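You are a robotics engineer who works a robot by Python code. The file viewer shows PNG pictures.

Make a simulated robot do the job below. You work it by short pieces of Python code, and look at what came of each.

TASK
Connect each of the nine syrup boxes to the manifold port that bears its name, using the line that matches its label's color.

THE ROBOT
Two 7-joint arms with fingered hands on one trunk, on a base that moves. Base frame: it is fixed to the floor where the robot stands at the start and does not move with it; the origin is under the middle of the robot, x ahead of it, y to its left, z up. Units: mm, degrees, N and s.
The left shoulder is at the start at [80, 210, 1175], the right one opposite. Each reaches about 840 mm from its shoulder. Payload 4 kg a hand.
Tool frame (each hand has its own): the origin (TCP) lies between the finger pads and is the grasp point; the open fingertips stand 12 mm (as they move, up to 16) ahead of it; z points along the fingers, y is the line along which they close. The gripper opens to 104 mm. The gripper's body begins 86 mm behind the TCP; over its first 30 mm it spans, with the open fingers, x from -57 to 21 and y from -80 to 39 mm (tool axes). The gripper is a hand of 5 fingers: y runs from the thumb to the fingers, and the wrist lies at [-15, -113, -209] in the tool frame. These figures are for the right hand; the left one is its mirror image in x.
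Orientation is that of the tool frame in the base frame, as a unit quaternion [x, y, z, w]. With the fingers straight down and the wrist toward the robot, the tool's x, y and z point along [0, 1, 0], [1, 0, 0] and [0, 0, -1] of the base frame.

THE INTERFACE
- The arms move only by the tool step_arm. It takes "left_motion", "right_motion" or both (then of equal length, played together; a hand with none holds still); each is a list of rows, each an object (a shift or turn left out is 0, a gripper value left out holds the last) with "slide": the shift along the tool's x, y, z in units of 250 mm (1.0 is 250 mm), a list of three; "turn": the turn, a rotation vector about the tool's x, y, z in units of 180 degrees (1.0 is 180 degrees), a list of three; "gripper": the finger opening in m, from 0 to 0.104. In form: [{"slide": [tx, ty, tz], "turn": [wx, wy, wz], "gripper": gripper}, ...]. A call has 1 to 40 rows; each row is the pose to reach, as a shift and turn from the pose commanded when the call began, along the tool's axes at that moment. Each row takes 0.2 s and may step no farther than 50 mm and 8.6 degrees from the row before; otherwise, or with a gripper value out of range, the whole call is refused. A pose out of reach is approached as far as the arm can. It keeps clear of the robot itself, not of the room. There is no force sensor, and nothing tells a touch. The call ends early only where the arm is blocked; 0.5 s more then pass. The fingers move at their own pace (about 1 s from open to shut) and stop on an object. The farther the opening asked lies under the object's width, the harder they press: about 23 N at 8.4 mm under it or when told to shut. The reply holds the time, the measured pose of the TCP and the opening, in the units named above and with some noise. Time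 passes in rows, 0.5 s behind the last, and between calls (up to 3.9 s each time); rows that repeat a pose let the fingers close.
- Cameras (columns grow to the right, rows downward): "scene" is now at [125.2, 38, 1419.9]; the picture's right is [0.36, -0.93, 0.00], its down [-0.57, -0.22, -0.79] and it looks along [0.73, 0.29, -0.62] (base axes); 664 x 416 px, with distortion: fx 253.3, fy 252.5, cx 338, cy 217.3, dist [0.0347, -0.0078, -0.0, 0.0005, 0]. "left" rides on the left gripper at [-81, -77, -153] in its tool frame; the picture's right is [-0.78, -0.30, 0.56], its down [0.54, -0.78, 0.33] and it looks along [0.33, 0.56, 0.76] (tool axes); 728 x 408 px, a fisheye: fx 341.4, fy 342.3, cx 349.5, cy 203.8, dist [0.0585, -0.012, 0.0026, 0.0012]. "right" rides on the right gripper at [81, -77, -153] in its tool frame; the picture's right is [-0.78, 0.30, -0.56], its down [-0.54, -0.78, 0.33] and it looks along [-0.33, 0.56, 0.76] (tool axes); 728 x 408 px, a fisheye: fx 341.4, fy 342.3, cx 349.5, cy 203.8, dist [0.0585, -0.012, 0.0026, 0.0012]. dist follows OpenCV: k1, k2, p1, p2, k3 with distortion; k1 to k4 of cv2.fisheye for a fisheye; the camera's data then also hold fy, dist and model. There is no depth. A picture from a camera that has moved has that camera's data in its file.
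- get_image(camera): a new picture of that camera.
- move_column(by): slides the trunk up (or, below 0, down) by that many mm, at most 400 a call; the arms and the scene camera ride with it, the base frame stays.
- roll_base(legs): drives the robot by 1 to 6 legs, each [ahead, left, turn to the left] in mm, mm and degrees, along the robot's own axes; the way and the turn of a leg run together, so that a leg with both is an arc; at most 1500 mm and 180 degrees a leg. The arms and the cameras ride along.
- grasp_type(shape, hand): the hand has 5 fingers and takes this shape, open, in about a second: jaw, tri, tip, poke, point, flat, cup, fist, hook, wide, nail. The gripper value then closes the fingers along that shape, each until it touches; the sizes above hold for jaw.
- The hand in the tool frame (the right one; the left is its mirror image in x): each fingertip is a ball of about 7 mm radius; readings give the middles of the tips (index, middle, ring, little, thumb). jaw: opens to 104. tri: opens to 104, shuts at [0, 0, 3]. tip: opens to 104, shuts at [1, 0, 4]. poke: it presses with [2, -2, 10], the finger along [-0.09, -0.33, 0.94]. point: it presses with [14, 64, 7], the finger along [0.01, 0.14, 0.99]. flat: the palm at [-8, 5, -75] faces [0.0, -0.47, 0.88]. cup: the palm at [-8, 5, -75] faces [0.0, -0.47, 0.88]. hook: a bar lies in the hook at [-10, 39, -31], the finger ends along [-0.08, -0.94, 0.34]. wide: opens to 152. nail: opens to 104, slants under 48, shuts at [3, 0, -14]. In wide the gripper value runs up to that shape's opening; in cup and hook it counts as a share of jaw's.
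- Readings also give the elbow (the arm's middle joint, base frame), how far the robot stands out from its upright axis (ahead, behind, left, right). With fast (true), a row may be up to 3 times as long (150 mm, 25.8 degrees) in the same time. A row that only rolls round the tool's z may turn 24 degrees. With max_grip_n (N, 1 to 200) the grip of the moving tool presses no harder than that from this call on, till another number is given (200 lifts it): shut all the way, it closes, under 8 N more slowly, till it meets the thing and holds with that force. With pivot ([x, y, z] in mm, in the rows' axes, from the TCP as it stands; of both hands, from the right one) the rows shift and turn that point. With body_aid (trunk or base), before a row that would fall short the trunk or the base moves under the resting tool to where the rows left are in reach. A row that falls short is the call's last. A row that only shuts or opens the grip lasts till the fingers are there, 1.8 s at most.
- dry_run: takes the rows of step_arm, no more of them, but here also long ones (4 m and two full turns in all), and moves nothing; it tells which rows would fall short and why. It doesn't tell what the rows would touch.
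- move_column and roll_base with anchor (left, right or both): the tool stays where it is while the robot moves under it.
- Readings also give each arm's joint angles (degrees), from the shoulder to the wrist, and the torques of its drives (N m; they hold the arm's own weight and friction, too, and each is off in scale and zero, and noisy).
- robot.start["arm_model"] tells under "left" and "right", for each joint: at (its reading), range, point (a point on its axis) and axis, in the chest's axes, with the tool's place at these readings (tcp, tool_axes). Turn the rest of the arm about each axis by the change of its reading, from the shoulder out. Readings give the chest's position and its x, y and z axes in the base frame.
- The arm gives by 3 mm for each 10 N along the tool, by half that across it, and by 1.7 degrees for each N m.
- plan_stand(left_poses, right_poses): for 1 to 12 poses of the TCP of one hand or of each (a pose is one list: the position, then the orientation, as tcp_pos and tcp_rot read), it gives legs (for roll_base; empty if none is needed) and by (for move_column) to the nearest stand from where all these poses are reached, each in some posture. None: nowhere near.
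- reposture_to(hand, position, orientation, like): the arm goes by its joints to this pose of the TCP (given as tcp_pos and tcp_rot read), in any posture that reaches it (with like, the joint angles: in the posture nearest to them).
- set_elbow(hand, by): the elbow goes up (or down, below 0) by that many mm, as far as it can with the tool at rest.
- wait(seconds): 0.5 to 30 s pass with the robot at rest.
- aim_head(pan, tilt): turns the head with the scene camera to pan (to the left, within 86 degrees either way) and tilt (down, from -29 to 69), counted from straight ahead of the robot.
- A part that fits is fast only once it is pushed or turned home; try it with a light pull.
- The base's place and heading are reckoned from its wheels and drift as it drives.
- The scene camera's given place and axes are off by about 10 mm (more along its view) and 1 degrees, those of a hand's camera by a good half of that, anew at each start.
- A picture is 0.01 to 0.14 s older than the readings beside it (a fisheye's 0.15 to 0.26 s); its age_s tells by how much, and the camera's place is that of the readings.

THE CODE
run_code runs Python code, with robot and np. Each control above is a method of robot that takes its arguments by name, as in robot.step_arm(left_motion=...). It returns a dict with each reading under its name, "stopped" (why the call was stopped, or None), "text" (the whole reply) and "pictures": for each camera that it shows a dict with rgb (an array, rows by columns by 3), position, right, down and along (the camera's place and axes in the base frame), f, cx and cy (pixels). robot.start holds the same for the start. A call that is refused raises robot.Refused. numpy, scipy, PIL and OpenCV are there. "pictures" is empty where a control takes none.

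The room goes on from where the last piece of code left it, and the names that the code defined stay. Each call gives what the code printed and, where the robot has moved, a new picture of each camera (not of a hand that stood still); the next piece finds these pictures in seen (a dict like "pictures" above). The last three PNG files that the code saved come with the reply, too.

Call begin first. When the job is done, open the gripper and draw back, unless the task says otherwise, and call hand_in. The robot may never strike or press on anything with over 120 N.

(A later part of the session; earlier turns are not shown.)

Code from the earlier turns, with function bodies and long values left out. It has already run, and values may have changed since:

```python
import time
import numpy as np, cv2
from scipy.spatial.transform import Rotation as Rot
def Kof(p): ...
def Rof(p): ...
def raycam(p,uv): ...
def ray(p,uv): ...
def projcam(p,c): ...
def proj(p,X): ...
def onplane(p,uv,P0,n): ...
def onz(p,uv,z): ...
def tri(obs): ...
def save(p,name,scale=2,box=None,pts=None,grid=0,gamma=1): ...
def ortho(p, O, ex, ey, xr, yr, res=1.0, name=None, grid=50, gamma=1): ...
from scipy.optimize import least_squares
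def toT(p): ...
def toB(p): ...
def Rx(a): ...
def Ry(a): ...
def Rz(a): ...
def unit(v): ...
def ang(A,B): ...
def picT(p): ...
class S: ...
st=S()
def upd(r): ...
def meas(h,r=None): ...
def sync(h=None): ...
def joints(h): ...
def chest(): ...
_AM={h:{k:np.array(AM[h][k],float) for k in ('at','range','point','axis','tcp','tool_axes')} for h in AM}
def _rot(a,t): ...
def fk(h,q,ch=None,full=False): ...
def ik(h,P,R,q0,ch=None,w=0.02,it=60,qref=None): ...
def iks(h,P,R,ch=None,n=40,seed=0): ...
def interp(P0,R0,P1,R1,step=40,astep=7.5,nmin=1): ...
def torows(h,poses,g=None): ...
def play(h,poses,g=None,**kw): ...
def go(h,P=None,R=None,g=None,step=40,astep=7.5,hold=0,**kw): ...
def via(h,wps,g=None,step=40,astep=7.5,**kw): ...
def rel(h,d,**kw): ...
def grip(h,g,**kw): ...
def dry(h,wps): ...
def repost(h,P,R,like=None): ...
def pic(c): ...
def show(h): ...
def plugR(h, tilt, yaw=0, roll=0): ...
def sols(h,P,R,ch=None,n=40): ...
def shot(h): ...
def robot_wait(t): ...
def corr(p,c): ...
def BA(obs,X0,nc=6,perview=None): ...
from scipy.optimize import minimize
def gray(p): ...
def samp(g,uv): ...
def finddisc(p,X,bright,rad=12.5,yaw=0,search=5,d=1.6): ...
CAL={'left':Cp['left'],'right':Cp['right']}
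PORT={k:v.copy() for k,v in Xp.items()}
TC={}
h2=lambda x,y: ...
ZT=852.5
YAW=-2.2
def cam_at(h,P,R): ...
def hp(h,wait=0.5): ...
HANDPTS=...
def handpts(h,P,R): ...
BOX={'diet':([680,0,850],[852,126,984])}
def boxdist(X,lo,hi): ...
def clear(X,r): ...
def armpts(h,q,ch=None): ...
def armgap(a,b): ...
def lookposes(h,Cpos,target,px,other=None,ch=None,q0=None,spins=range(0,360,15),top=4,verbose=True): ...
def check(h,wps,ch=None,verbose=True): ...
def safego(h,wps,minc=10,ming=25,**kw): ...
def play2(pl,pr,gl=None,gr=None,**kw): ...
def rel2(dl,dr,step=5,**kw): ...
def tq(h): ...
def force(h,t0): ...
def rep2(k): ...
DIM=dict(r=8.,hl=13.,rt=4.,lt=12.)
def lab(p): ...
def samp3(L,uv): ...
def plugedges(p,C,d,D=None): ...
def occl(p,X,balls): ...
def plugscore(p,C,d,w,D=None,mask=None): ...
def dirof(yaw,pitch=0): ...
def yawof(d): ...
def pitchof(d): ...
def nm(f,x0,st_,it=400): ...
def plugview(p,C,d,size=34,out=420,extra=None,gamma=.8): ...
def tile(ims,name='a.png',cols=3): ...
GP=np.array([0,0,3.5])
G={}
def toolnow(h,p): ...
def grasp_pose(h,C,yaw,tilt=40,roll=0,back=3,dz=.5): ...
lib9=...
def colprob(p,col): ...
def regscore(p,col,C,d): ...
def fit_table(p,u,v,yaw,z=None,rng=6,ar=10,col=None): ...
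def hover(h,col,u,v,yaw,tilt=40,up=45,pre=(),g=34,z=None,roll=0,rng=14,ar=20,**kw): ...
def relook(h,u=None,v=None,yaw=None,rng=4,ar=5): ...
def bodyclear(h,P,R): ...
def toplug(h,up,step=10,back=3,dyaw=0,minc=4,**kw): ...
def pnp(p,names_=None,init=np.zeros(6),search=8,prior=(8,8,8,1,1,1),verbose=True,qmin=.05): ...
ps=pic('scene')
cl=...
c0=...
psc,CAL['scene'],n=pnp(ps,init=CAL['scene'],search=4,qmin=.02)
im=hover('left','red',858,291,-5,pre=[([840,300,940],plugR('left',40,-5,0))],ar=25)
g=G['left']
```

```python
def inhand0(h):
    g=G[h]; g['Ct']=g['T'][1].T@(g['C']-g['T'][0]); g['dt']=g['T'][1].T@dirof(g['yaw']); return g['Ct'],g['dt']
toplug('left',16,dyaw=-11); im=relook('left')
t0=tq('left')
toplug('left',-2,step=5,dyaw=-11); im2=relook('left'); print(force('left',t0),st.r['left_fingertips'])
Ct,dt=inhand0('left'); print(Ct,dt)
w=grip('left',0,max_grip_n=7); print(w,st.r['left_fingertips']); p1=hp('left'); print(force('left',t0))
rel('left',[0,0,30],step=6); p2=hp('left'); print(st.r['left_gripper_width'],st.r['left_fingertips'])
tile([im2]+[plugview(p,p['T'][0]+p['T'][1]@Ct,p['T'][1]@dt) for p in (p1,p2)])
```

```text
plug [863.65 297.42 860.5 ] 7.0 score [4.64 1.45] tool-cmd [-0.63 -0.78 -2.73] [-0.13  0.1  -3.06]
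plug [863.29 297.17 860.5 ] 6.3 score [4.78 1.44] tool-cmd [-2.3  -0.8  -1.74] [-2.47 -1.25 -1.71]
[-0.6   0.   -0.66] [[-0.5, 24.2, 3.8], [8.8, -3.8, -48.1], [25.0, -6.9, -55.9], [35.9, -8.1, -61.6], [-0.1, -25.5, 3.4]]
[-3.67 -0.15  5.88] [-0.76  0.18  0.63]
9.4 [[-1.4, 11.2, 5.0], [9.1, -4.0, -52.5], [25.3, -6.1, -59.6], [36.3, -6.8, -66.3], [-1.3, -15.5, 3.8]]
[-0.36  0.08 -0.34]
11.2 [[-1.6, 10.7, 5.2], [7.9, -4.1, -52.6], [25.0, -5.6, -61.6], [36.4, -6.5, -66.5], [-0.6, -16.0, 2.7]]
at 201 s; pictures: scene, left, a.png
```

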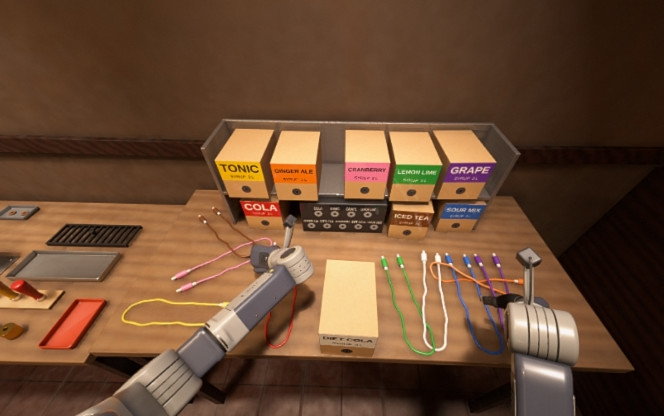

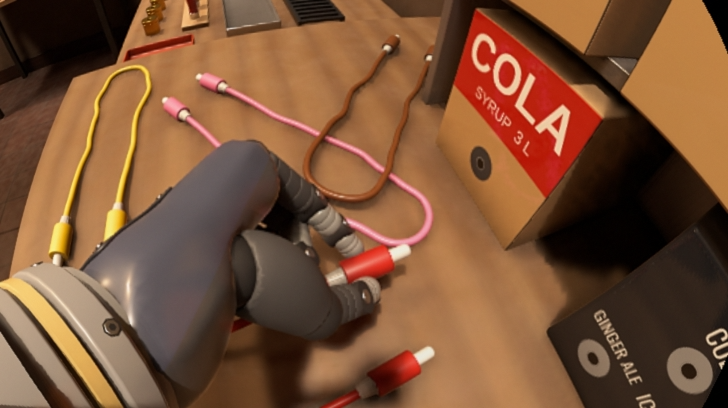

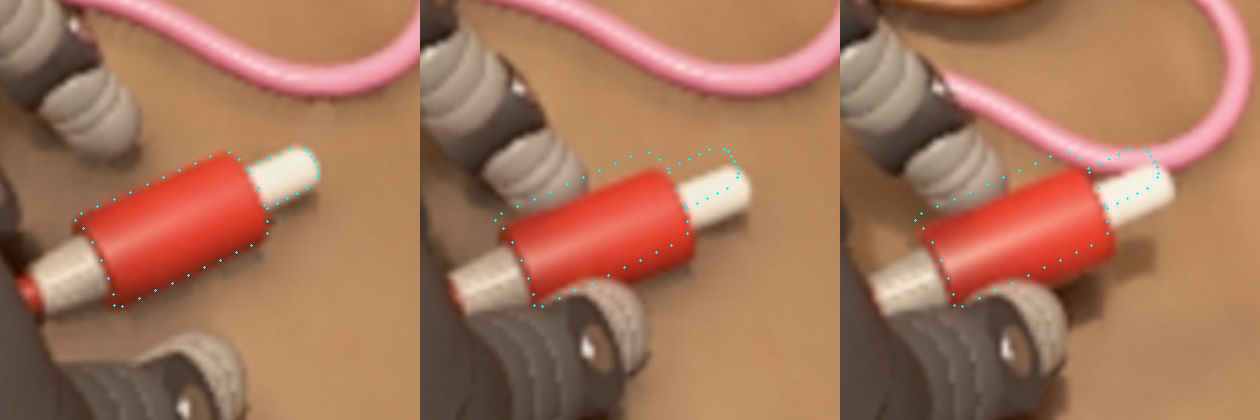

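```python
PY={n:YAW for n in PORT}; PY['ICED']=-5.8; PY['COLA']=-2.6
lib10=r'''
TIPL=DIM['hl']+DIM['lt']
def port_pose(h,n,gap,roll,tilt=40):
    # tool pose that puts the held plug on the port's axis, its tip gap mm before the face
    g=G[h]; a=dirof(PY[n]); R0=plugR(h,tilt,PY[n],roll)
    R=Rot.align_vectors([a],[R0@g['dt']])[0].as_matrix()@R0
    return PORT[n]-a*(gap+TIPL)-R@g['Ct'],R
'''
exec(lib10)
G['left']['Ct']=np.array([-3.7,-2.3,5.2]); G['left']['dt']=unit([-.76,.13,.63])
P,R=port_pose('left','COLA',35,-25)
safego('left',[(st.cmd['left'][0]+[10,20,15],None),(P,R)],minc=3,step=15,astep=5); show('left')
tgt=PORT['COLA']+[-20,0,0]
for Cpos in ([880,100,960],[860,60,980],[900,20,1000]):
  for px in ((130,200),(230,80)):
    print(Cpos,px); out=lookposes('right',np.array(Cpos,float),tgt,px,top=2)
```

```text
left clear (11, 'table', 5) gap 326 ikerr 0.2 marg 32 q [ 35.  38. -56.  65.   8. -57. 123.] OK
left P [914.76 351.38 885.8 ] cmdErr [-1.23 -1.13 -0.1 ] aErr [ 0.13 -0.3   0.15] w 12.7 q [ 35.3  37.5 -55.9  66.3   6.6 -57.6 123.7] elb [ 464.77  420.73 1048.5 ]
[880, 100, 960] (130, 200)
134 [866. 278. 994.] [-22.  64.  70.   8.  15. -78. 141.] (np.float64(40.222514020903304), 'rack', 13) 20
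148 [848. 279. 974.] [-28.  60.  66.  19.  16. -80. 130.] (np.float64(18.494796911384604), 'diet', 10) 21
[880, 100, 960] (230, 80)
[860, 60, 980] (130, 200)
60 [ 874.  236. 1026.] [-27.  63.  73.  27.  19. -90. 159.] (np.float64(49.32877438976675), 'rack', 1) 56
78 [ 851.  239. 1011.] [-32.  59.  70.  35.  19. -92. 148.] (np.float64(26.989101340275084), 'diet', 9) 45
[860, 60, 980] (230, 80)
[900, 20, 1000] (130, 200)
92 [ 857.  196. 1019.] [-18.  65.  65.  20.  11. -98. 140.] (np.float64(18.884768272640258), 'rack', 13) 91
97 [840. 192. 998.] [ -23.   61.   61.   29.   12. -100.  127.] (np.float64(15.885320533600634), 'rack', 13) 97
[900, 20, 1000] (230, 80)
85 [ 910.  197. 1040.] [-28.  59.  70.  36.  25. -85. 131.] (np.float64(17.48194591839274), 'rack', 13) 103
at 203 s; pictures: scene, left
```

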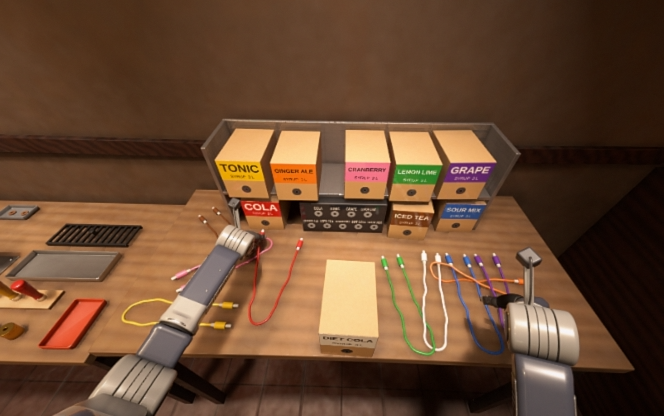

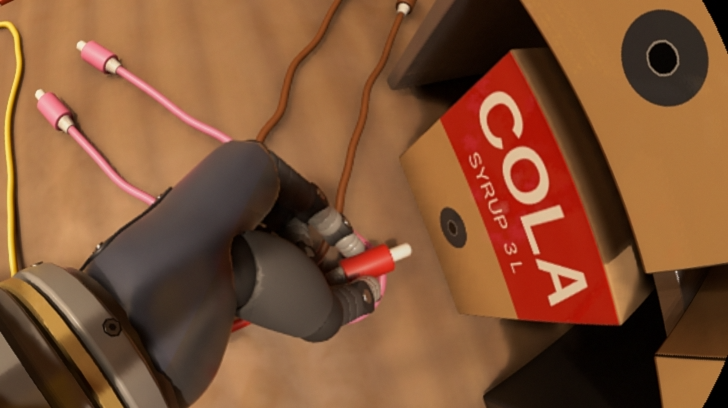

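```python
lib11=r'''
def freepx(h,uv):
    x,y=uv
    if h=='left': x=2*349.5-x
    if not(25<y<383): return False
    return (45<x<285) or (x<520 and y<80 and x>45)
def losok(C,T,h_other,q_other,ch=None):
    L=np.linalg.norm(T-C); X=C+(T-C)*np.linspace(0,1-28/L,30)[:,None]
    for lo,hi in list(BOX.values())+[([928,-200,850],[1000,-76,984])]:
        if boxdist(X,lo,hi).min()<10: return False
    A,r=armpts(h_other,q_other,ch); idx=np.arange(len(A))>1
    return (np.linalg.norm(X[:,None]-A[idx][None],axis=2)-r[idx]).min()>3
def findobs(h,T,qs_other=None,N=6000,seed=0,top=3,umax=905,ref=None,ming=35):
    oth='left' if h=='right' else 'right'; sg=1 if h=='right' else -1; rng=np.random.default_rng(seed); qs_other=qs_other or [joints(oth)]
    Bs=[armpts(oth,q) for q in qs_other]; Po,Ro=fk(oth,qs_other[0]); d0=unit(T-cam_at(oth,Po,Ro)['position']); cands=[]; q0=joints(h); m=_AM[h]
    for _ in range(N):
        R=plugR(h,rng.uniform(35,110),sg*rng.uniform(10,130),sg*rng.uniform(-50,70))
        C=np.array([rng.uniform(T[0]-260,min(umax,T[0]-25)),T[1]-sg*rng.uniform(150,430),T[2]+rng.uniform(20,220)]); P=C-R@TC[h]['position']
        if not freepx(h,proj(TC[h],R.T@(T-P))): continue
        Hh=handpts(h,P,R)
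        if clear(*Hh)[0]<28 or min(armgap(Hh,B) for B in Bs)<ming: continue
        d=unit(T-C); L=np.linalg.norm(T-C); sa=np.linalg.norm(np.cross(d,d0))
        cands.append((L/sa/(.55+.45*np.hypot(d[1],d[2]))/np.hypot(d[0],d[1])**.5,P,R,C))
    cands.sort(key=lambda c:c[0]); out=[]
    for c in cands[:260]:
        if not losok(c[3],T,oth,qs_other[0]): continue
        q,e=ik(h,c[1],c[2],q0,qref=q0,it=40)
        if e>1: continue
        A=armpts(h,q); cl=clear(*A); g=min(armgap(A,B) for B in Bs); marg=np.minimum(q-m['range'][:,0],m['range'][:,1]-q).min()
        if cl[0]<22 or g<ming or marg<10 or abs(q[5])<12: continue
        out.append((c[0]+np.abs(q-q0).sum()*.25+max(0,25-marg)*4,c[1],c[2],q,c[3],cl,g))
        if len(out)>=25: break
    out.sort(key=lambda o:o[0])
    for o in out[:top]: print(round(o[0]),'P',o[1].round(),'cam',o[4].round(),'q',o[3].round(),round(o[5][0]),o[5][1],round(o[6]))
    return out
'''
exec(lib11)
t=time.time(); out=findobs('right',tgt,N=15000); print(time.time()-t)
```

```text
554 P [903.  76. 932.] cam [ 881.  -29. 1079.] q [-28.  39.  38.  61.   8. -66.  82.] 28 diet 219
560 P [817. 179. 936.] cam [ 874.   58. 1060.] q [-16.  57.  52.  18.  17. -80.  11.] 28 diet 126
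574 P [893.  34. 911.] cam [ 856.  -22. 1080.] q [-23.  34.  31.  64.   7. -62.  57.] 30 table 257
9.47223162651062
at 203 s; pictures: none, as the robot has not moved
```

```python
lib12=r'''
def balls_of(h,p):
    P,R=p['T']; f=p['ft']; sx=1 if h=='right' else -1
    B=[np.r_[f[0],7.3],np.r_[f[4],7.3],np.r_[f[4]+[0,-2,-9],8.5],np.r_[f[4]+[0,-5,-18],9],np.r_[f[0]+[0,6,-7],7.5],np.r_[f[4]+[0,-9,-28],10]]
    return np.array([np.r_[P+R@b[:3],b[3]] for b in B])
def fit_hand(h,ps,C0,d0,col=None,pri=None,wide=True):
    # ps[0]: the holding hand's picture; others: side views.  Returns body centre and axis in the table frame.
    p=ps[0]; Bl=balls_of(h,p); e1=unit(np.cross(d0,[0,0,1])); e2=np.cross(e1,d0); P,R=p['T']; mid=P+R@(p['ft'][0]+p['ft'][4])/2
    un=lambda x:(C0+x[0]*d0+x[1]*e1+x[2]*e2,unit(d0+np.radians(x[3])*e1+np.radians(x[4])*e2))
    def mk(x): return [occl(q,plugedges(q,*un(x))[0],Bl) for q in ps]
    def f(x,w,M):
        C,d=un(x); s_=-sum(plugscore(q,C,d,w,mask=m) for q,m in zip(ps,M))
        if pri is not None: s_+=pri(C,d)
        return s_
    x=np.zeros(5); M=mk(x)
    if wide:
        ray_=unit(C0-p['position']); rb=np.array([ray_@d0,ray_@e1,ray_@e2])
        fr=lambda x,k:-(regscore(ps[k],col,*un(x)) if col else 0)*2-plugscore(ps[k],*un(x),1.8,mask=M[k])
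        x=min([np.array([a,b,0,c,0.]) for a in np.arange(-6,6.1,2) for b in np.arange(-6,6.1,2) for c in (-10,0,10)],key=lambda x:fr(x,0))
        if len(ps)>1:
            x=min([x+np.r_[rb*t,0,c] for t in np.arange(-9,9.1,1.5) for c in (-16,-8,0,8,16)],key=lambda x:fr(x,1)+fr(x,0))
    for w,stp in ((1.6,1),(1.0,.5),(.9,.3)):
        M=mk(x); so=nm(lambda x:f(x,w,M),x,np.array([1,1,1,4,4])*stp,500); x=so.x
    C,d=un(x); return C,d,[round(plugscore(q,C,d,.9,mask=m),2) for q,m in zip(ps,M)]
def reg(p,n=None,verbose=True):
    # register a hand picture on the port map (the named port weighs most)
    ob=[]
    for k in PORT:
        if np.dot(PORT[k]-p['position'],p['along'])<30: continue
        L=np.linalg.norm(PORT[k]-p['position'])
        if L>620: continue
        d=finddisc(p,PORT[k],k[0]=='m',rad=13.2,yaw=PY[k],search=3.8,d=max(1.3,1.0*L/p['f']))
        if d and d['q']>.07 and abs(d['r']-13.2)<1.2 and np.hypot(*d['off'])<5.5: ob.append((k,d['uv']))
    if not ob: print('reg: no ports'); return p
    W=np.array([1. if k==n else .35 for k,_ in ob])[:,None]
    def f(c): return np.r_[((proj(corr(p,c),np.array([PORT[k] for k,_ in ob]))-np.array([u for _,u in ob]))*W).ravel(),c/np.array([1,1,1,.12,.12,.12])*.1]
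    so=least_squares(f,np.zeros(6),loss='soft_l1',f_scale=.2); q=corr(p,so.x); h=p['hand']
    Rt=Rof(q)@Rof(TC[h]).T; q['T']=(q['position']-Rt@TC[h]['position'],Rt); q['saw']=[k for k,_ in ob]
    if verbose: print(' reg',h,len(ob),'target seen' if n in q['saw'] else 'TARGET NOT SEEN',so.x)
    return q
def ring(n,r=13.2):
    a=np.linspace(0,2*np.pi,12,endpoint=False); ev=Rz(PY[n])@[0,1,0]
    return np.r_[[PORT[n]],PORT[n]+r*(np.cos(a)[:,None]*ev+np.sin(a)[:,None]*np.array([0,0,1.]))]
def measure(h,n,two=True,wide=True,name='a.png',store=True):
    g=G[h]; oth='left' if h=='right' else 'right'
    ps=[reg(hp(h),n)]
    if two: ps.append(reg(hp(oth,0),n))
    P,R=ps[0]['T']; C0=P+R@g['Ct']; d0=R@g['dt']; pri=None
    if not two:
        ry=unit(C0-ps[0]['position']); pri=lambda C,d:(((C-C0)@ry)/1.0)**2*.3+(np.degrees((d-d0)@ry)/3)**2*.3
    C,d,s_=fit_hand(h,ps,C0,d0,g['col'],pri,wide)
    Ct,dt=R.T@(C-P),R.T@d
    if store: g.update(Ct=Ct,dt=dt)
    A=Rz(PY[n]); e=A.T@(C+d*TIPL-PORT[n]); dl=A.T@d
    g.update(e=e,Cw=C,dw=d,ps=ps,cmd=st.cmd[h])
    print('tip-port',e,'yaw/pitch err',round(yawof(dl),1),round(pitchof(dl),1),'score',s_,'Ct',Ct,'dt',dt,'w',st.r[h+'_gripper_width'])
    if name: tile([plugview(p,C,d,size=45,out=500,extra=ring(n)) for p in ps],name)
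    return e
'''
exec(lib12)
o=out[0]
safego('right',[([780,-120,1030],plugR('right',50,30,10)),(o[1]+[-40,-20,70],o[2]),(o[1],o[2])],g=0)
measure('left','COLA')
```

```text
right clear (27, 'diet', 10) gap 219 ikerr 0.0 marg 18 q [-28.  39.  39.  61.   8. -66.  81.] OK
 reg left 2 target seen [-0.23 -0.67  0.03  0.04 -0.02 -0.01]
 reg right 9 TARGET NOT SEEN [-0.94  1.85 -0.41 -0.02  0.21 -0.05]
tip-port [-34.93  -0.08   3.38] yaw/pitch err 0.3 8.2 score [np.float64(4.78), np.float64(4.23)] Ct [-3.95 -2.42  7.12] dt [-0.84  0.08  0.53] w 12.6
at 208 s; pictures: scene, right, a.png
```

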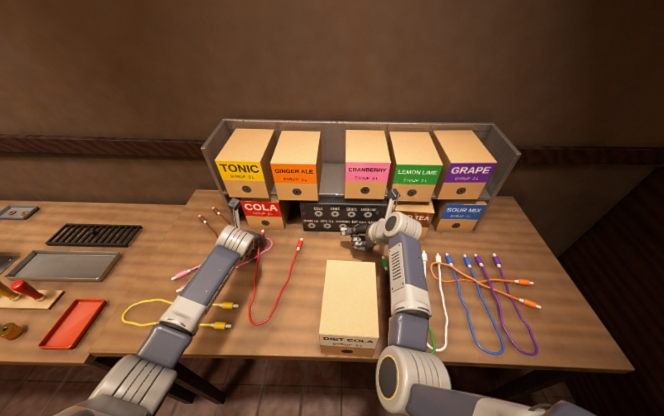

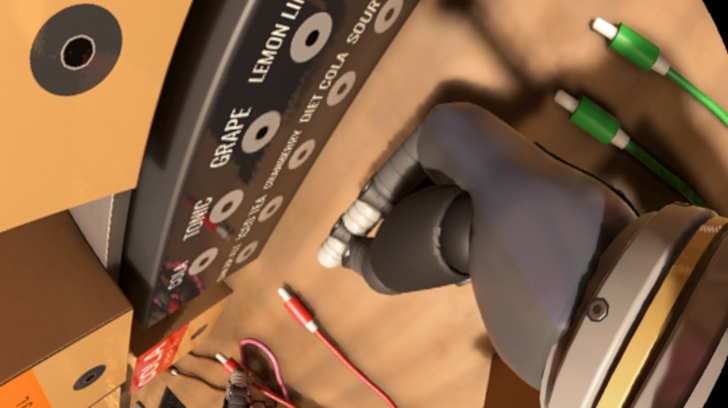

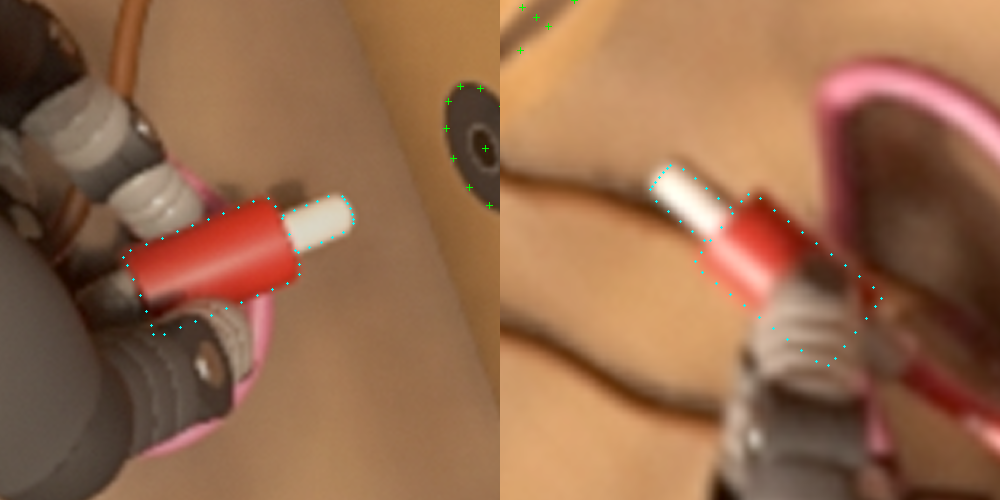

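```python
HANDPTS[13]=[84,-86,-164,24]
def align(h,n,gap,fa=1.,dpitch=0,step=8,bias=(0,0,0)):
    # move from the last measurement so that the tip is gap before the port; fa: share of the angle error to take out
    g=G[h]; a=dirof(PY[n],dpitch); P,R=g['cmd']; Pt,Rt=g['ps'][0]['T']
    dR=Rot.from_rotvec(Rot.align_vectors([a],[g['dw']])[0].as_rotvec()*fa).as_matrix()
    tip=g['Cw']+g['dw']*TIPL; want=PORT[n]-dirof(PY[n])*gap+np.array(bias)
    Pn=want-dR@(tip-Pt)
    return go(h,P+(Pn-Pt),dR@R,step=step,astep=4)
align('left','COLA',5,dpitch=2); measure('left','COLA')
```

```text
reg left 1 target seen [-0.31 -0.82  0.15  0.04 -0.02 -0.01]
 reg right 9 TARGET NOT SEEN [-0.85  1.69 -0.54 -0.07  0.16 -0.05]
tip-port [-6.98  0.69  0.49] yaw/pitch err 0.9 3.2 score [np.float64(4.73), np.float64(4.13)] Ct [-3.79 -2.04  7.25] dt [-0.86  0.08  0.51] w 13.8
at 211 s; pictures: scene, left, a.png
```

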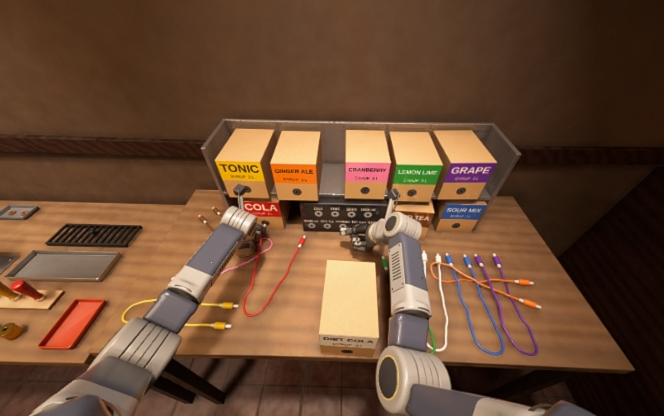

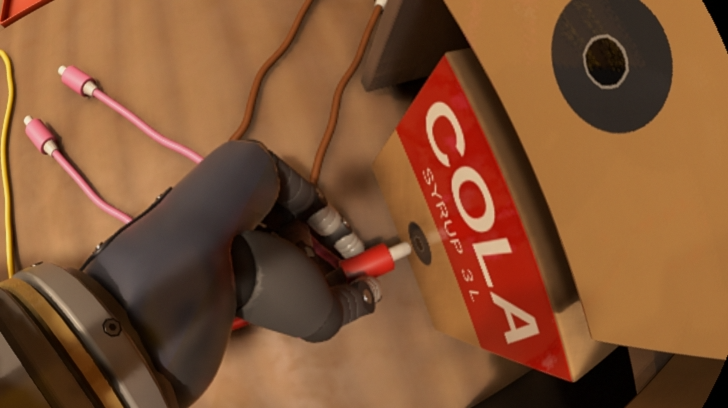

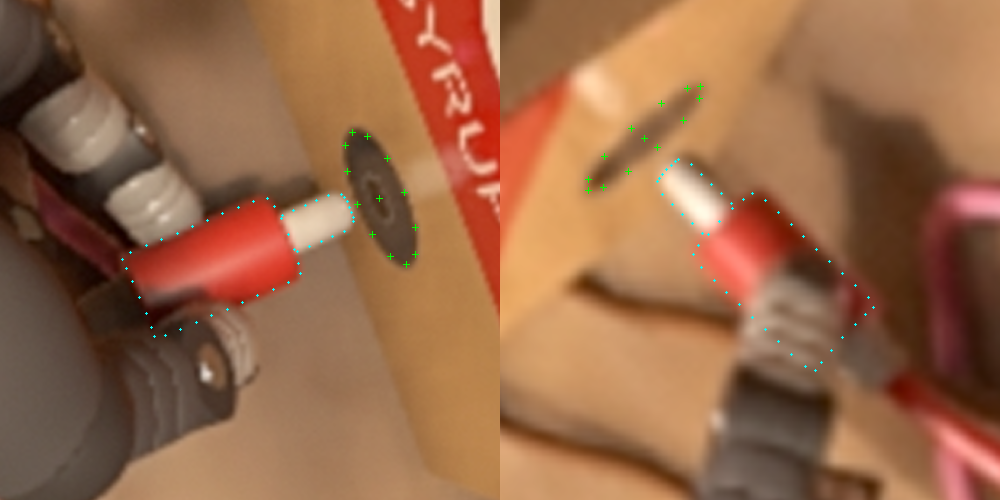

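```python
align('left','COLA',2,fa=0); robot_wait(.5)
a=dirof(PY['COLA']); t0=tq('left'); P0_=st.cmd['left'][0].copy(); m0=meas('left')[0]
for k in range(5):
    rel('left',a*2); F=force('left',t0); print(2*(k+1),meas('left')[0]-m0,F,st.r['left_gripper_width'])
    if F@a>5: break
measure('left','COLA',store=False)
```

```text
2 [-1.1   1.11  2.1 ] [ 0.45  0.1  -0.79] 13.9
4 [1.8  0.66 0.4 ] [ 1.36 -0.13 -0.04] 13.8
6 [3.19 0.09 0.2 ] [ 3.34 -0.33 -0.28] 13.8
8 [ 4.74 -0.01  0.  ] [ 4.82 -0.92  0.2 ] 13.5
10 [ 5.28  0.02 -0.5 ] [ 7.62 -0.93 -0.8 ] 13.6
reg: no ports
 reg right 10 TARGET NOT SEEN [ 0.01  0.67  0.06  0.02  0.   -0.04]
tip-port [ 3.73 -0.93  2.16] yaw/pitch err -1.8 11.1 score [np.float64(4.26), np.float64(3.8)] Ct [-2.83 -3.    4.48] dt [-0.91 -0.03  0.41] w 12.6
at 220 s; pictures: scene, left, a.png
```

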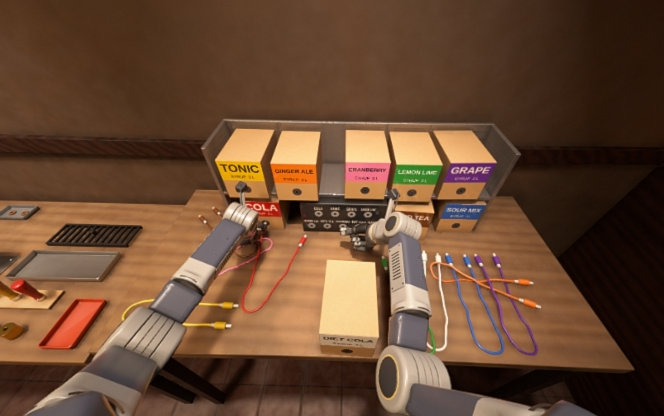

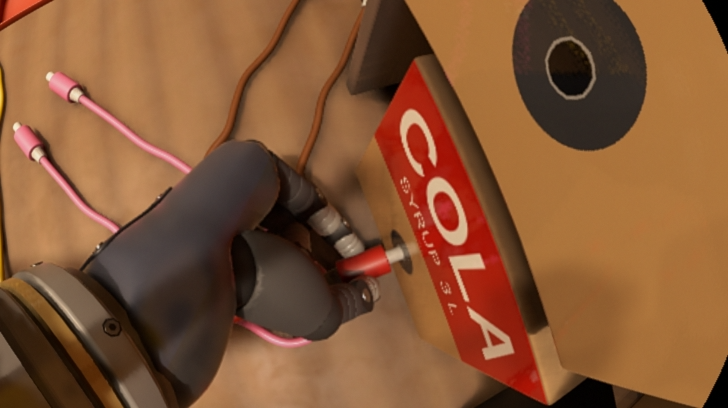

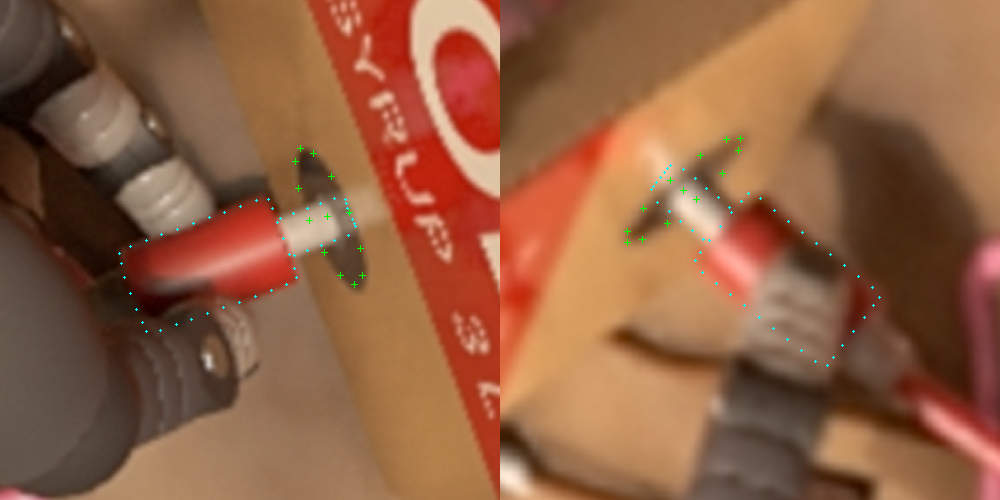

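```python
lib13=r'''
def finddisc(p,X,bright,rad=12.5,yaw=0,search=5,d=1.6,balls=None):
    if 'gray' not in p: p['gray']=gray(p)
    g=p['gray']; ev=Rz(yaw)@[0,1,0]; ez=np.array([0,0,1.]); a=np.linspace(0,2*np.pi,48,endpoint=False)
    D=np.cos(a)[:,None]*ev+np.sin(a)[:,None]*ez
    uv=proj(p,X+D*(rad+4)); m=(uv[:,0]>1)&(uv[:,1]>1)&(uv[:,0]<g.shape[1]-2)&(uv[:,1]<g.shape[0]-2)
    if balls is not None: m&=occl(p,X+D*rad,balls)
    if m.sum()<26: return None
    D=D[m]
    def prof(x):
        c=X+x[0]*ev+x[1]*ez; r=x[2] if len(x)>2 else rad
        s_=samp(g,proj(p,np.r_[c+D*(r-d),c+D*(r+d)])); i,o=s_[:len(D)],s_[len(D):]
        return (i-o)/(i+o+20)*(1 if bright else -1)
    def sc(x): return -np.mean(np.sqrt(np.maximum(prof(x),0)+.01))+((x[2]-rad)**2*(.002 if m.all() else .02) if len(x)>2 else 0)
    Gd=[(a_,b_) for a_ in np.arange(-search,search+.1,1.25) for b_ in np.arange(-search,search+.1,1.25)]
    x=np.array(min(Gd,key=sc),float)
    so=minimize(sc,np.r_[x,rad],method='Nelder-Mead',options=dict(xatol=.02,fatol=1e-6,initial_simplex=np.r_[x,rad]+np.r_[np.zeros((1,3)),np.eye(3)*.6]))
    pr=prof(so.x); c=X+so.x[0]*ev+so.x[1]*ez
    return dict(uv=proj(p,c),X=c,r=so.x[2],q=np.percentile(pr,10),m=np.median(pr),off=so.x[:2])
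DONE={}
def plugballs(C,d): return [np.r_[C+t*d,10] for t in (-20,-12,-4,4,11)]+[np.r_[C+t*d,5.5] for t in (18,22,26)]
def reg(p,n=None,verbose=True,balls=None):
    ob=[]; B=[] if balls is None else list(balls)
    for k in DONE: B+=plugballs(PORT[k]-dirof(PY[k])*15,dirof(PY[k]))
    B=np.array(B) if B else None
    for k in PORT:
        if np.dot(PORT[k]-p['position'],p['along'])<10: continue
        L=np.linalg.norm(PORT[k]-p['position'])
        if L>620: continue
        cosv=abs(unit(PORT[k]-p['position'])@dirof(PY[k]))
        d=finddisc(p,PORT[k],k[0]=='m',rad=13.2,yaw=PY[k],search=3.8 if cosv>.3 else 6.3,d=min(4,max(1.2,.7*L/p['f']/cosv**.7)),balls=B)
        if d and d['q']>.05 and abs(d['r']-13.2)<1.2 and np.linalg.norm(d['uv']-proj(p,PORT[k]))*L/p['f']<4.5: ob.append((k,d['uv'],L))
    if not ob: print('reg: no ports'); return p
    W=np.array([(1. if k==n else .35)*min(1,L/180) for k,_,L in ob])[:,None]
    def f(c): return np.r_[((proj(corr(p,c),np.array([PORT[o[0]] for o in ob]))-np.array([o[1] for o in ob]))*W).ravel(),c/np.array([1,1,1,.12,.12,.12])*.1]
    so=least_squares(f,np.zeros(6),loss='soft_l1',f_scale=.2); q=corr(p,so.x); h=p['hand']
    Rt=Rof(q)@Rof(TC[h]).T; q['T']=(q['position']-Rt@TC[h]['position'],Rt); q['saw']=[o[0] for o in ob]
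    if verbose: print(' reg',h,len(ob),'seen' if n in q['saw'] else 'TARGET NOT SEEN',so.x.round(1),end=';')
    return q
def fit_hand(h,ps,C0,d0,col=None,pri=None,wide=True,n=None,Bl=None):
    p=ps[0]; Bl=balls_of(h,p) if Bl is None else Bl; e1=unit(np.cross(d0,[0,0,1])); e2=np.cross(e1,d0)
    un=lambda x:(C0+x[0]*d0+x[1]*e1+x[2]*e2,unit(d0+np.radians(x[3])*e1+np.radians(x[4])*e2))
    def mk(x):
        M=[]
        for q in ps:
            X=plugedges(q,*un(x))[0]; m=occl(q,X,Bl)
            if n: m&=((X-PORT[n])@dirof(PY[n])<-1.0)
            M.append(m)
        return M
    def f(x,w,M):
        C,d=un(x); s_=-sum(plugscore(q,C,d,w,mask=m) for q,m in zip(ps,M))
        if pri is not None: s_+=pri(C,d)
        return s_
    x=np.zeros(5); M=mk(x)
    if wide:
        ray_=unit(C0-p['position']); rb=np.array([ray_@d0,ray_@e1,ray_@e2])
        fr=lambda x,k:-(regscore(ps[k],col,*un(x)) if col else 0)*2-plugscore(ps[k],*un(x),1.8,mask=M[k])
        x=min([np.array([a,b,0,c,0.]) for a in np.arange(-6,6.1,2) for b in np.arange(-6,6.1,2) for c in (-10,0,10)],key=lambda x:fr(x,0))
        if len(ps)>1:
            x=min([x+np.r_[rb*t,0,c] for t in np.arange(-9,9.1,1.5) for c in (-16,-8,0,8,16)],key=lambda x:fr(x,1)+fr(x,0))
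    for w,stp in ((1.6,1),(1.0,.5),(.9,.3)):
        M=mk(x); so=nm(lambda x:f(x,w,M),x,np.array([1,1,1,4,4])*stp,500); x=so.x
    C,d=un(x); return C,d,[float(round(plugscore(q,C,d,.9,mask=m),2)) for q,m in zip(ps,M)]
def measure(h,n,two=True,wide=True,name='a.png',store=True,size=45):
    g=G[h]; oth='left' if h=='right' else 'right'
    p=hp(h); P,R=p['T']; B=list(balls_of(h,p))+plugballs(P+R@g['Ct'],R@g['dt'])
    ps=[reg(p,n,balls=B)]
    if two: ps.append(reg(hp(oth,0),n,balls=B))
    P,R=ps[0]['T']; C0=P+R@g['Ct']; d0=R@g['dt']; pri=None
    if not two:
        ry=unit(C0-ps[0]['position']); pri=lambda C,d:(((C-C0)@ry)/1.0)**2*.3+(np.degrees((d-d0)@ry)/3)**2*.3
    C,d,s_=fit_hand(h,ps,C0,d0,g['col'],pri,wide,n)
    Ct,dt=R.T@(C-P),R.T@d
    if store: g.update(Ct=Ct,dt=dt)
    A=Rz(PY[n]); e=A.T@(C+d*TIPL-PORT[n]); dl=A.T@d
    g.update(e=e,Cw=C,dw=d,ps=ps,cmd=st.cmd[h],s2=s_,ea=(yawof(dl),pitchof(dl)))
    print('\ntip-port',e,'yaw/pitch',round(yawof(dl),1),round(pitchof(dl),1),'score',s_,'Ct',Ct,'dt',dt,'w',st.r[h+'_gripper_width'])
    g['ims']=[plugview(p,C,d,size=size,out=440,extra=ring(n)) for p in ps]
    if name: tile(g['ims'],name)
    return e
'''
exec(lib13)
measure('left','COLA',size=36); print(force('left',t0),st.r['left_fingertips'])
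```

```text
reg left 2 seen [-1.  -1.  -0.2 -0.1  0.1 -0. ]; reg right 12 seen [-0.1  0.4  0.5 -0.   0.  -0. ];
tip-port [ 3.91 -0.3   1.18] yaw/pitch -1.6 9.6 score [4.44, 3.83] Ct [-2.56 -2.57  5.22] dt [-0.9  -0.01  0.44] w 12.2
[ 6.38 -0.53 -0.42] [[-1.4, 11.9, 3.6], [7.6, -2.5, -59.0], [25.5, -4.0, -65.2], [36.8, -5.8, -70.3], [-1.2, -14.6, 2.5]]
at 223 s; pictures: scene, a.png
```

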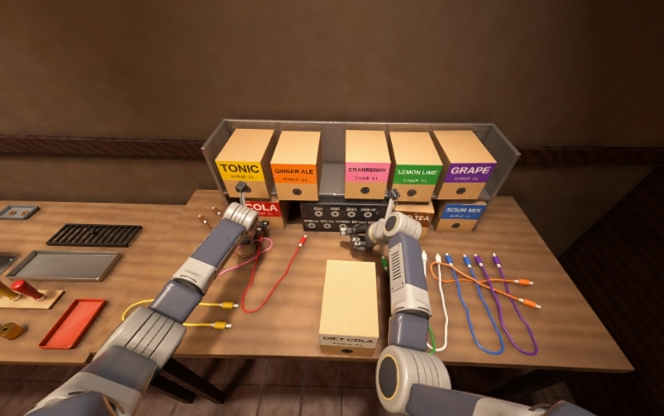

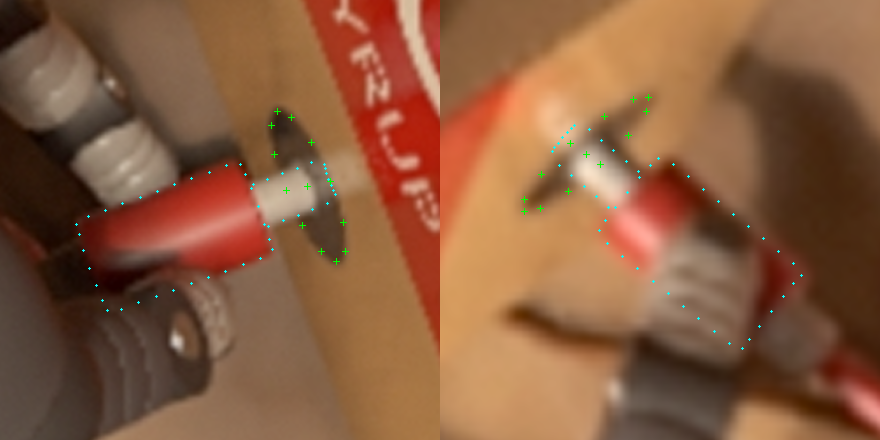

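```python
rel('left',[0,-.4,3.5],step=1.5); print(force('left',t0))
measure('left','COLA',size=36,wide=False); print(force('left',t0))
```

```text
[ 2.94 -0.41  1.15]
 reg left 2 seen [-0.5 -1.3 -1.6 -0.2  0.1 -0. ]; reg right 12 seen [-0.2  0.8  0.2  0.   0.1 -0. ];
tip-port [ 6.75 -0.19  0.98] yaw/pitch -0.2 3.3 score [4.45, 3.91] Ct [-2.57 -1.24  6.91] dt [-0.86  0.06  0.51] w 10.6
[ 3.34 -0.3   0.53]
at 227 s; pictures: scene, left, a.png
```

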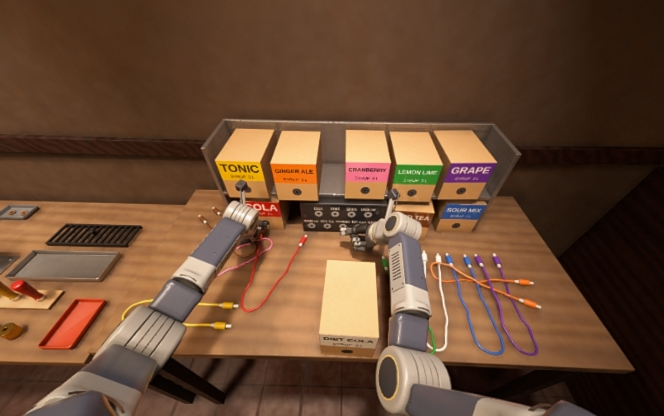

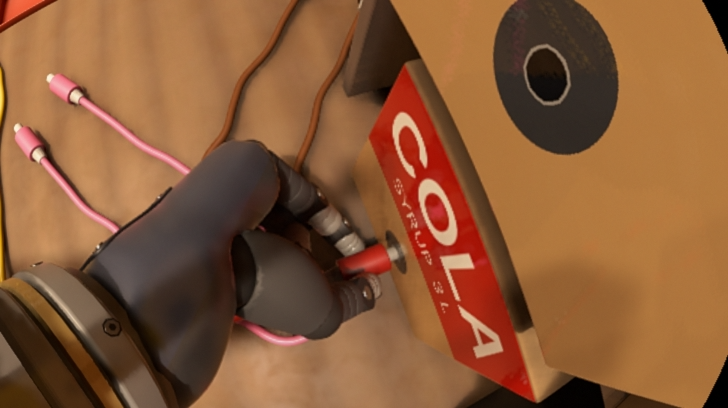

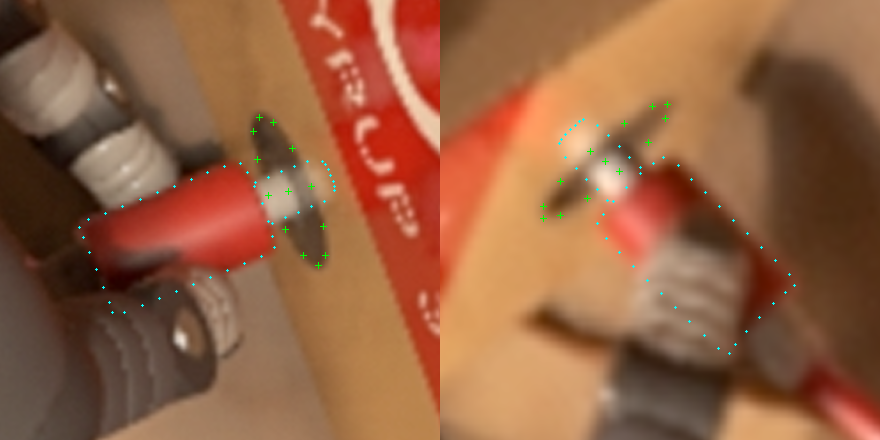

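```python
m0=meas('left')[0]
for k in range(5):
    rel('left',a*2+[0,0,.35]); F=force('left',t0); print(2*(k+1),meas('left')[0]-m0,F,st.r['left_gripper_width'])
    if F@a>8: break
measure('left','COLA',size=36,wide=False); print(force('left',t0)); print(G['left']['ps'][0]['position'])
```

```text
2 [0.19 1.52 1.7 ] [ 4.93 -1.71  1.05] 10.7
4 [2.47 2.02 2.4 ] [ 6.2  -1.12  1.16] 10.6
6 [3.01 1.41 1.9 ] [ 7.   -1.69  1.78] 13.3
8 [6.01 1.25 2.3 ] [ 8.24 -1.59  1.43] 13.4
 reg left 2 seen [-2.  -1.4 -0.3 -0.1  0.1 -0. ]; reg right 11 TARGET NOT SEEN [ 0.1  0.3  0.4 -0.1 -0.  -0.1];
tip-port [12.98 -0.05 -0.91] yaw/pitch -1.9 -4.6 score [3.57, 3.12] Ct [-1.79 -1.64  7.54] dt [-0.78  0.09  0.62] w 12.7
[ 7.79 -1.56  1.16]
[ 937.68  359.71 1082.36]
at 233 s; pictures: scene, left, a.png
```

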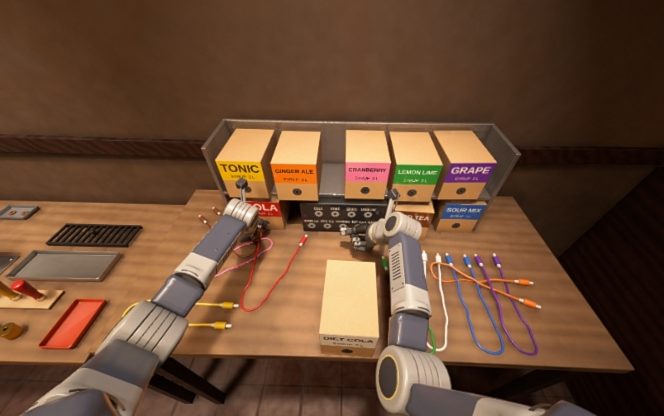

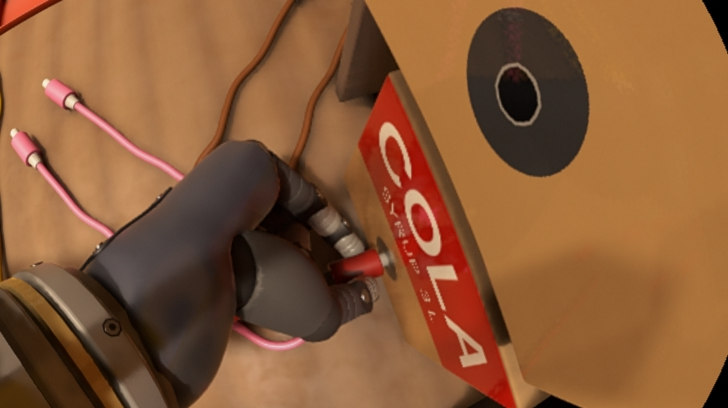

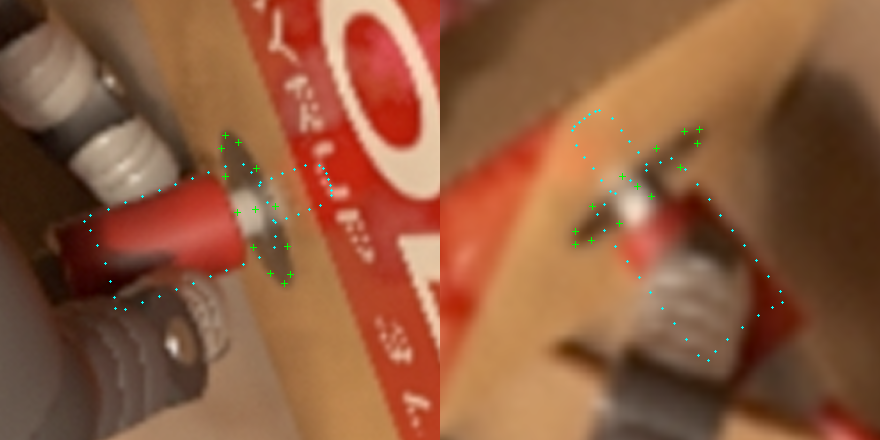

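```python
def depth_scan(h,n,p=None):
    # plug assumed on the port's axis: depth of the tip by the body's edges and colour
    g=G[h]; p=p or g['ps'][0]; a=dirof(PY[n]); Bl=balls_of(h,g['ps'][0]); best=[]
    for dep in np.arange(0,16.1,.5):
        C=PORT[n]+a*(dep-TIPL); X,uv,nn,K=plugedges(p,C,a); m=occl(p,X,Bl)&((K==2)|(K==3)); cp=colprob(p,g['col'])
        sg=np.sign(np.sum((uv-proj(p,C))*nn,1))[:,None]
        best.append((np.mean((samp(cp,uv-1.2*nn*sg)-samp(cp,uv+1.2*nn*sg))[m&(K==2)]) if (m&(K==2)).any() else 0,dep))
    return max(best)[::-1]
print(depth_scan('left','COLA'))
rel('left',-a*3+[0,.5,-1]); print(force('left',t0))
grip('left',0,max_grip_n=16); print(st.r['left_gripper_width'],st.r['left_fingertips'],force('left',t0))
m0=meas('left')[0]
for k in range(6):
    rel('left',a*2+[0,0,.25]); F=force('left',t0); print(2*(k+1),meas('left')[0]-m0,F,st.r['left_gripper_width'])
    if F@a>13: break
G['left']['Ct']=G['left']['Ct']-G['left']['dt']*5
measure('left','COLA',size=36,wide=False); print(force('left',t0)); print(G['left']['ps'][0]['position'],depth_scan('left','COLA'))
```

```text
(np.float64(8.0), np.float32(0.8570104))
[ 4.35 -0.57  0.79]
11.9 [[-0.5, 10.6, 3.6], [8.1, -1.8, -57.1], [25.5, -4.0, -65.2], [36.8, -5.8, -70.3], [-1.8, -14.4, 2.8]] [ 4.26 -0.26  1.07]
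2 [ 1.3   0.09 -0.9 ] [ 7.49 -1.83  1.27] 10.8
4 [ 1.87  0.22 -0.6 ] [ 9.35 -2.06  2.99] 10.8
6 [-0.25  0.82 -1.2 ] [10.21 -1.81  2.99] 10.7
8 [ 1.17 -0.29 -0.8 ] [13.94 -1.64  1.9 ] 10.7
 reg left 1 TARGET NOT SEEN [-0.5 -0.8  0.   0.  -0.  -0. ]; reg right 12 seen [ 0.2  0.2  0.3 -0.1 -0.1 -0.1];
tip-port [ 8.34 -0.07  2.34] yaw/pitch -5.6 4.4 score [3.95, 3.59] Ct [ 2.15 -1.79  3.98] dt [-0.85 -0.04  0.53] w 11.1
[13.86 -1.48  1.93]
[ 939.95  360.01 1081.  ] (np.float64(8.0), np.float32(0.5370296))
at 239 s; pictures: scene, a.png
```

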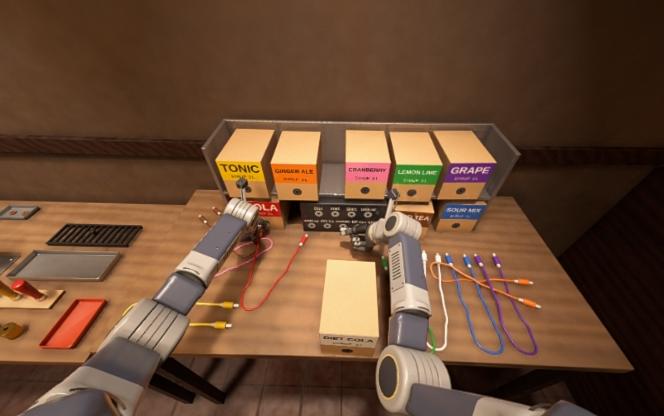

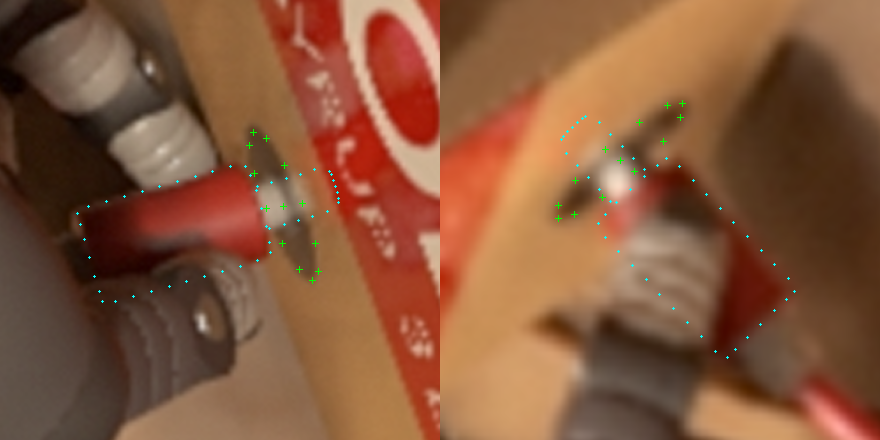

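```python
rel('left',-a*2.5); base=st.cmd['left'][0].copy(); print(force('left',t0))
for dv,dz in ((1.5,0),(0,-1.5),(-1.5,0),(0,1.5),(2.5,-1),(0,-3),(-2.5,-1),(0,0)):
    go('left',base+[0,dv,dz]); print(dv,dz,meas('left')[0]-m0,force('left',t0))
measure('left','COLA',size=36,wide=False,name=None); ims=G['left']['ims']; print(depth_scan('left','COLA'))
for k in range(6):
    rel('left',-a*2-[0,0,.25]); F=force('left',t0); print(-2*(k+1),meas('left')[0]-m0,F,st.r['left_gripper_width'])
    if F@a<-4: break
measure('left','COLA',size=36,wide=False,name=None); ims+=G['left']['ims']; print(depth_scan('left','COLA')); tile(ims,cols=2)
```

```text
[ 8.35 -0.38  0.41]
1.5 0 [ 1.67 -0.35  1.  ] [8.3  0.58 2.09]
0 -1.5 [ 1.71 -0.57  0.5 ] [10.69 -1.14 -2.09]
-1.5 0 [ 1.64 -1.08 -0.3 ] [ 8.76 -2.21  0.85]
0 1.5 [ 1.7  -2.47  0.6 ] [ 6.13 -0.97  3.56]
2.5 -1 [ 0.92 -0.41 -0.7 ] [ 7.6   0.56 -0.49]
0 -3 [ 1.01 -0.45 -1.2 ] [ 6.47 -1.46 -0.34]
-2.5 -1 [ 0.5  -2.28 -0.7 ] [ 6.98 -2.58  0.96]
0 0 [ 0.12 -1.83 -0.8 ] [ 8.83 -1.64  1.07]
 reg left 2 seen [-1.7 -1.6 -0.1 -0.   0.  -0. ]; reg right 12 seen [ 0.3  0.3  0.4 -0.1 -0.1 -0. ];
tip-port [ 9.68 -0.55  0.95] yaw/pitch -4.1 -0.0 score [3.93, 3.68] Ct [ 1.59 -1.51  4.21] dt [-0.81  0.02  0.58] w 10.2
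(np.float64(10.0), np.float32(0.7884474))
-2 [ 0.41 -0.35 -0.9 ] [ 7.12 -1.81  2.03] 8.6
-4 [ 0.19 -0.38 -0.6 ] [ 3.07 -0.66  3.01] 8.7
-6 [-0.47 -0.16  0.7 ] [-0.54 -0.58  2.88] 8.6
-8 [-2.46  0.83 -0.5 ] [-4.06 -0.56  2.11] 8.5
 reg left 2 seen [ 0.4 -0.7 -0.4  0.   0.  -0. ]; reg right 12 seen [-0.1  1.1 -1.   0.   0.  -0.1];
tip-port [ 9.87 -0.57  2.09] yaw/pitch -1.8 3.1 score [4.22, 3.7] Ct [-0.96 -1.64  5.5 ] dt [-0.85  0.04  0.53] w 8.5
(np.float64(10.0), np.float32(0.8634227))
at 253 s; pictures: scene, a.png
```

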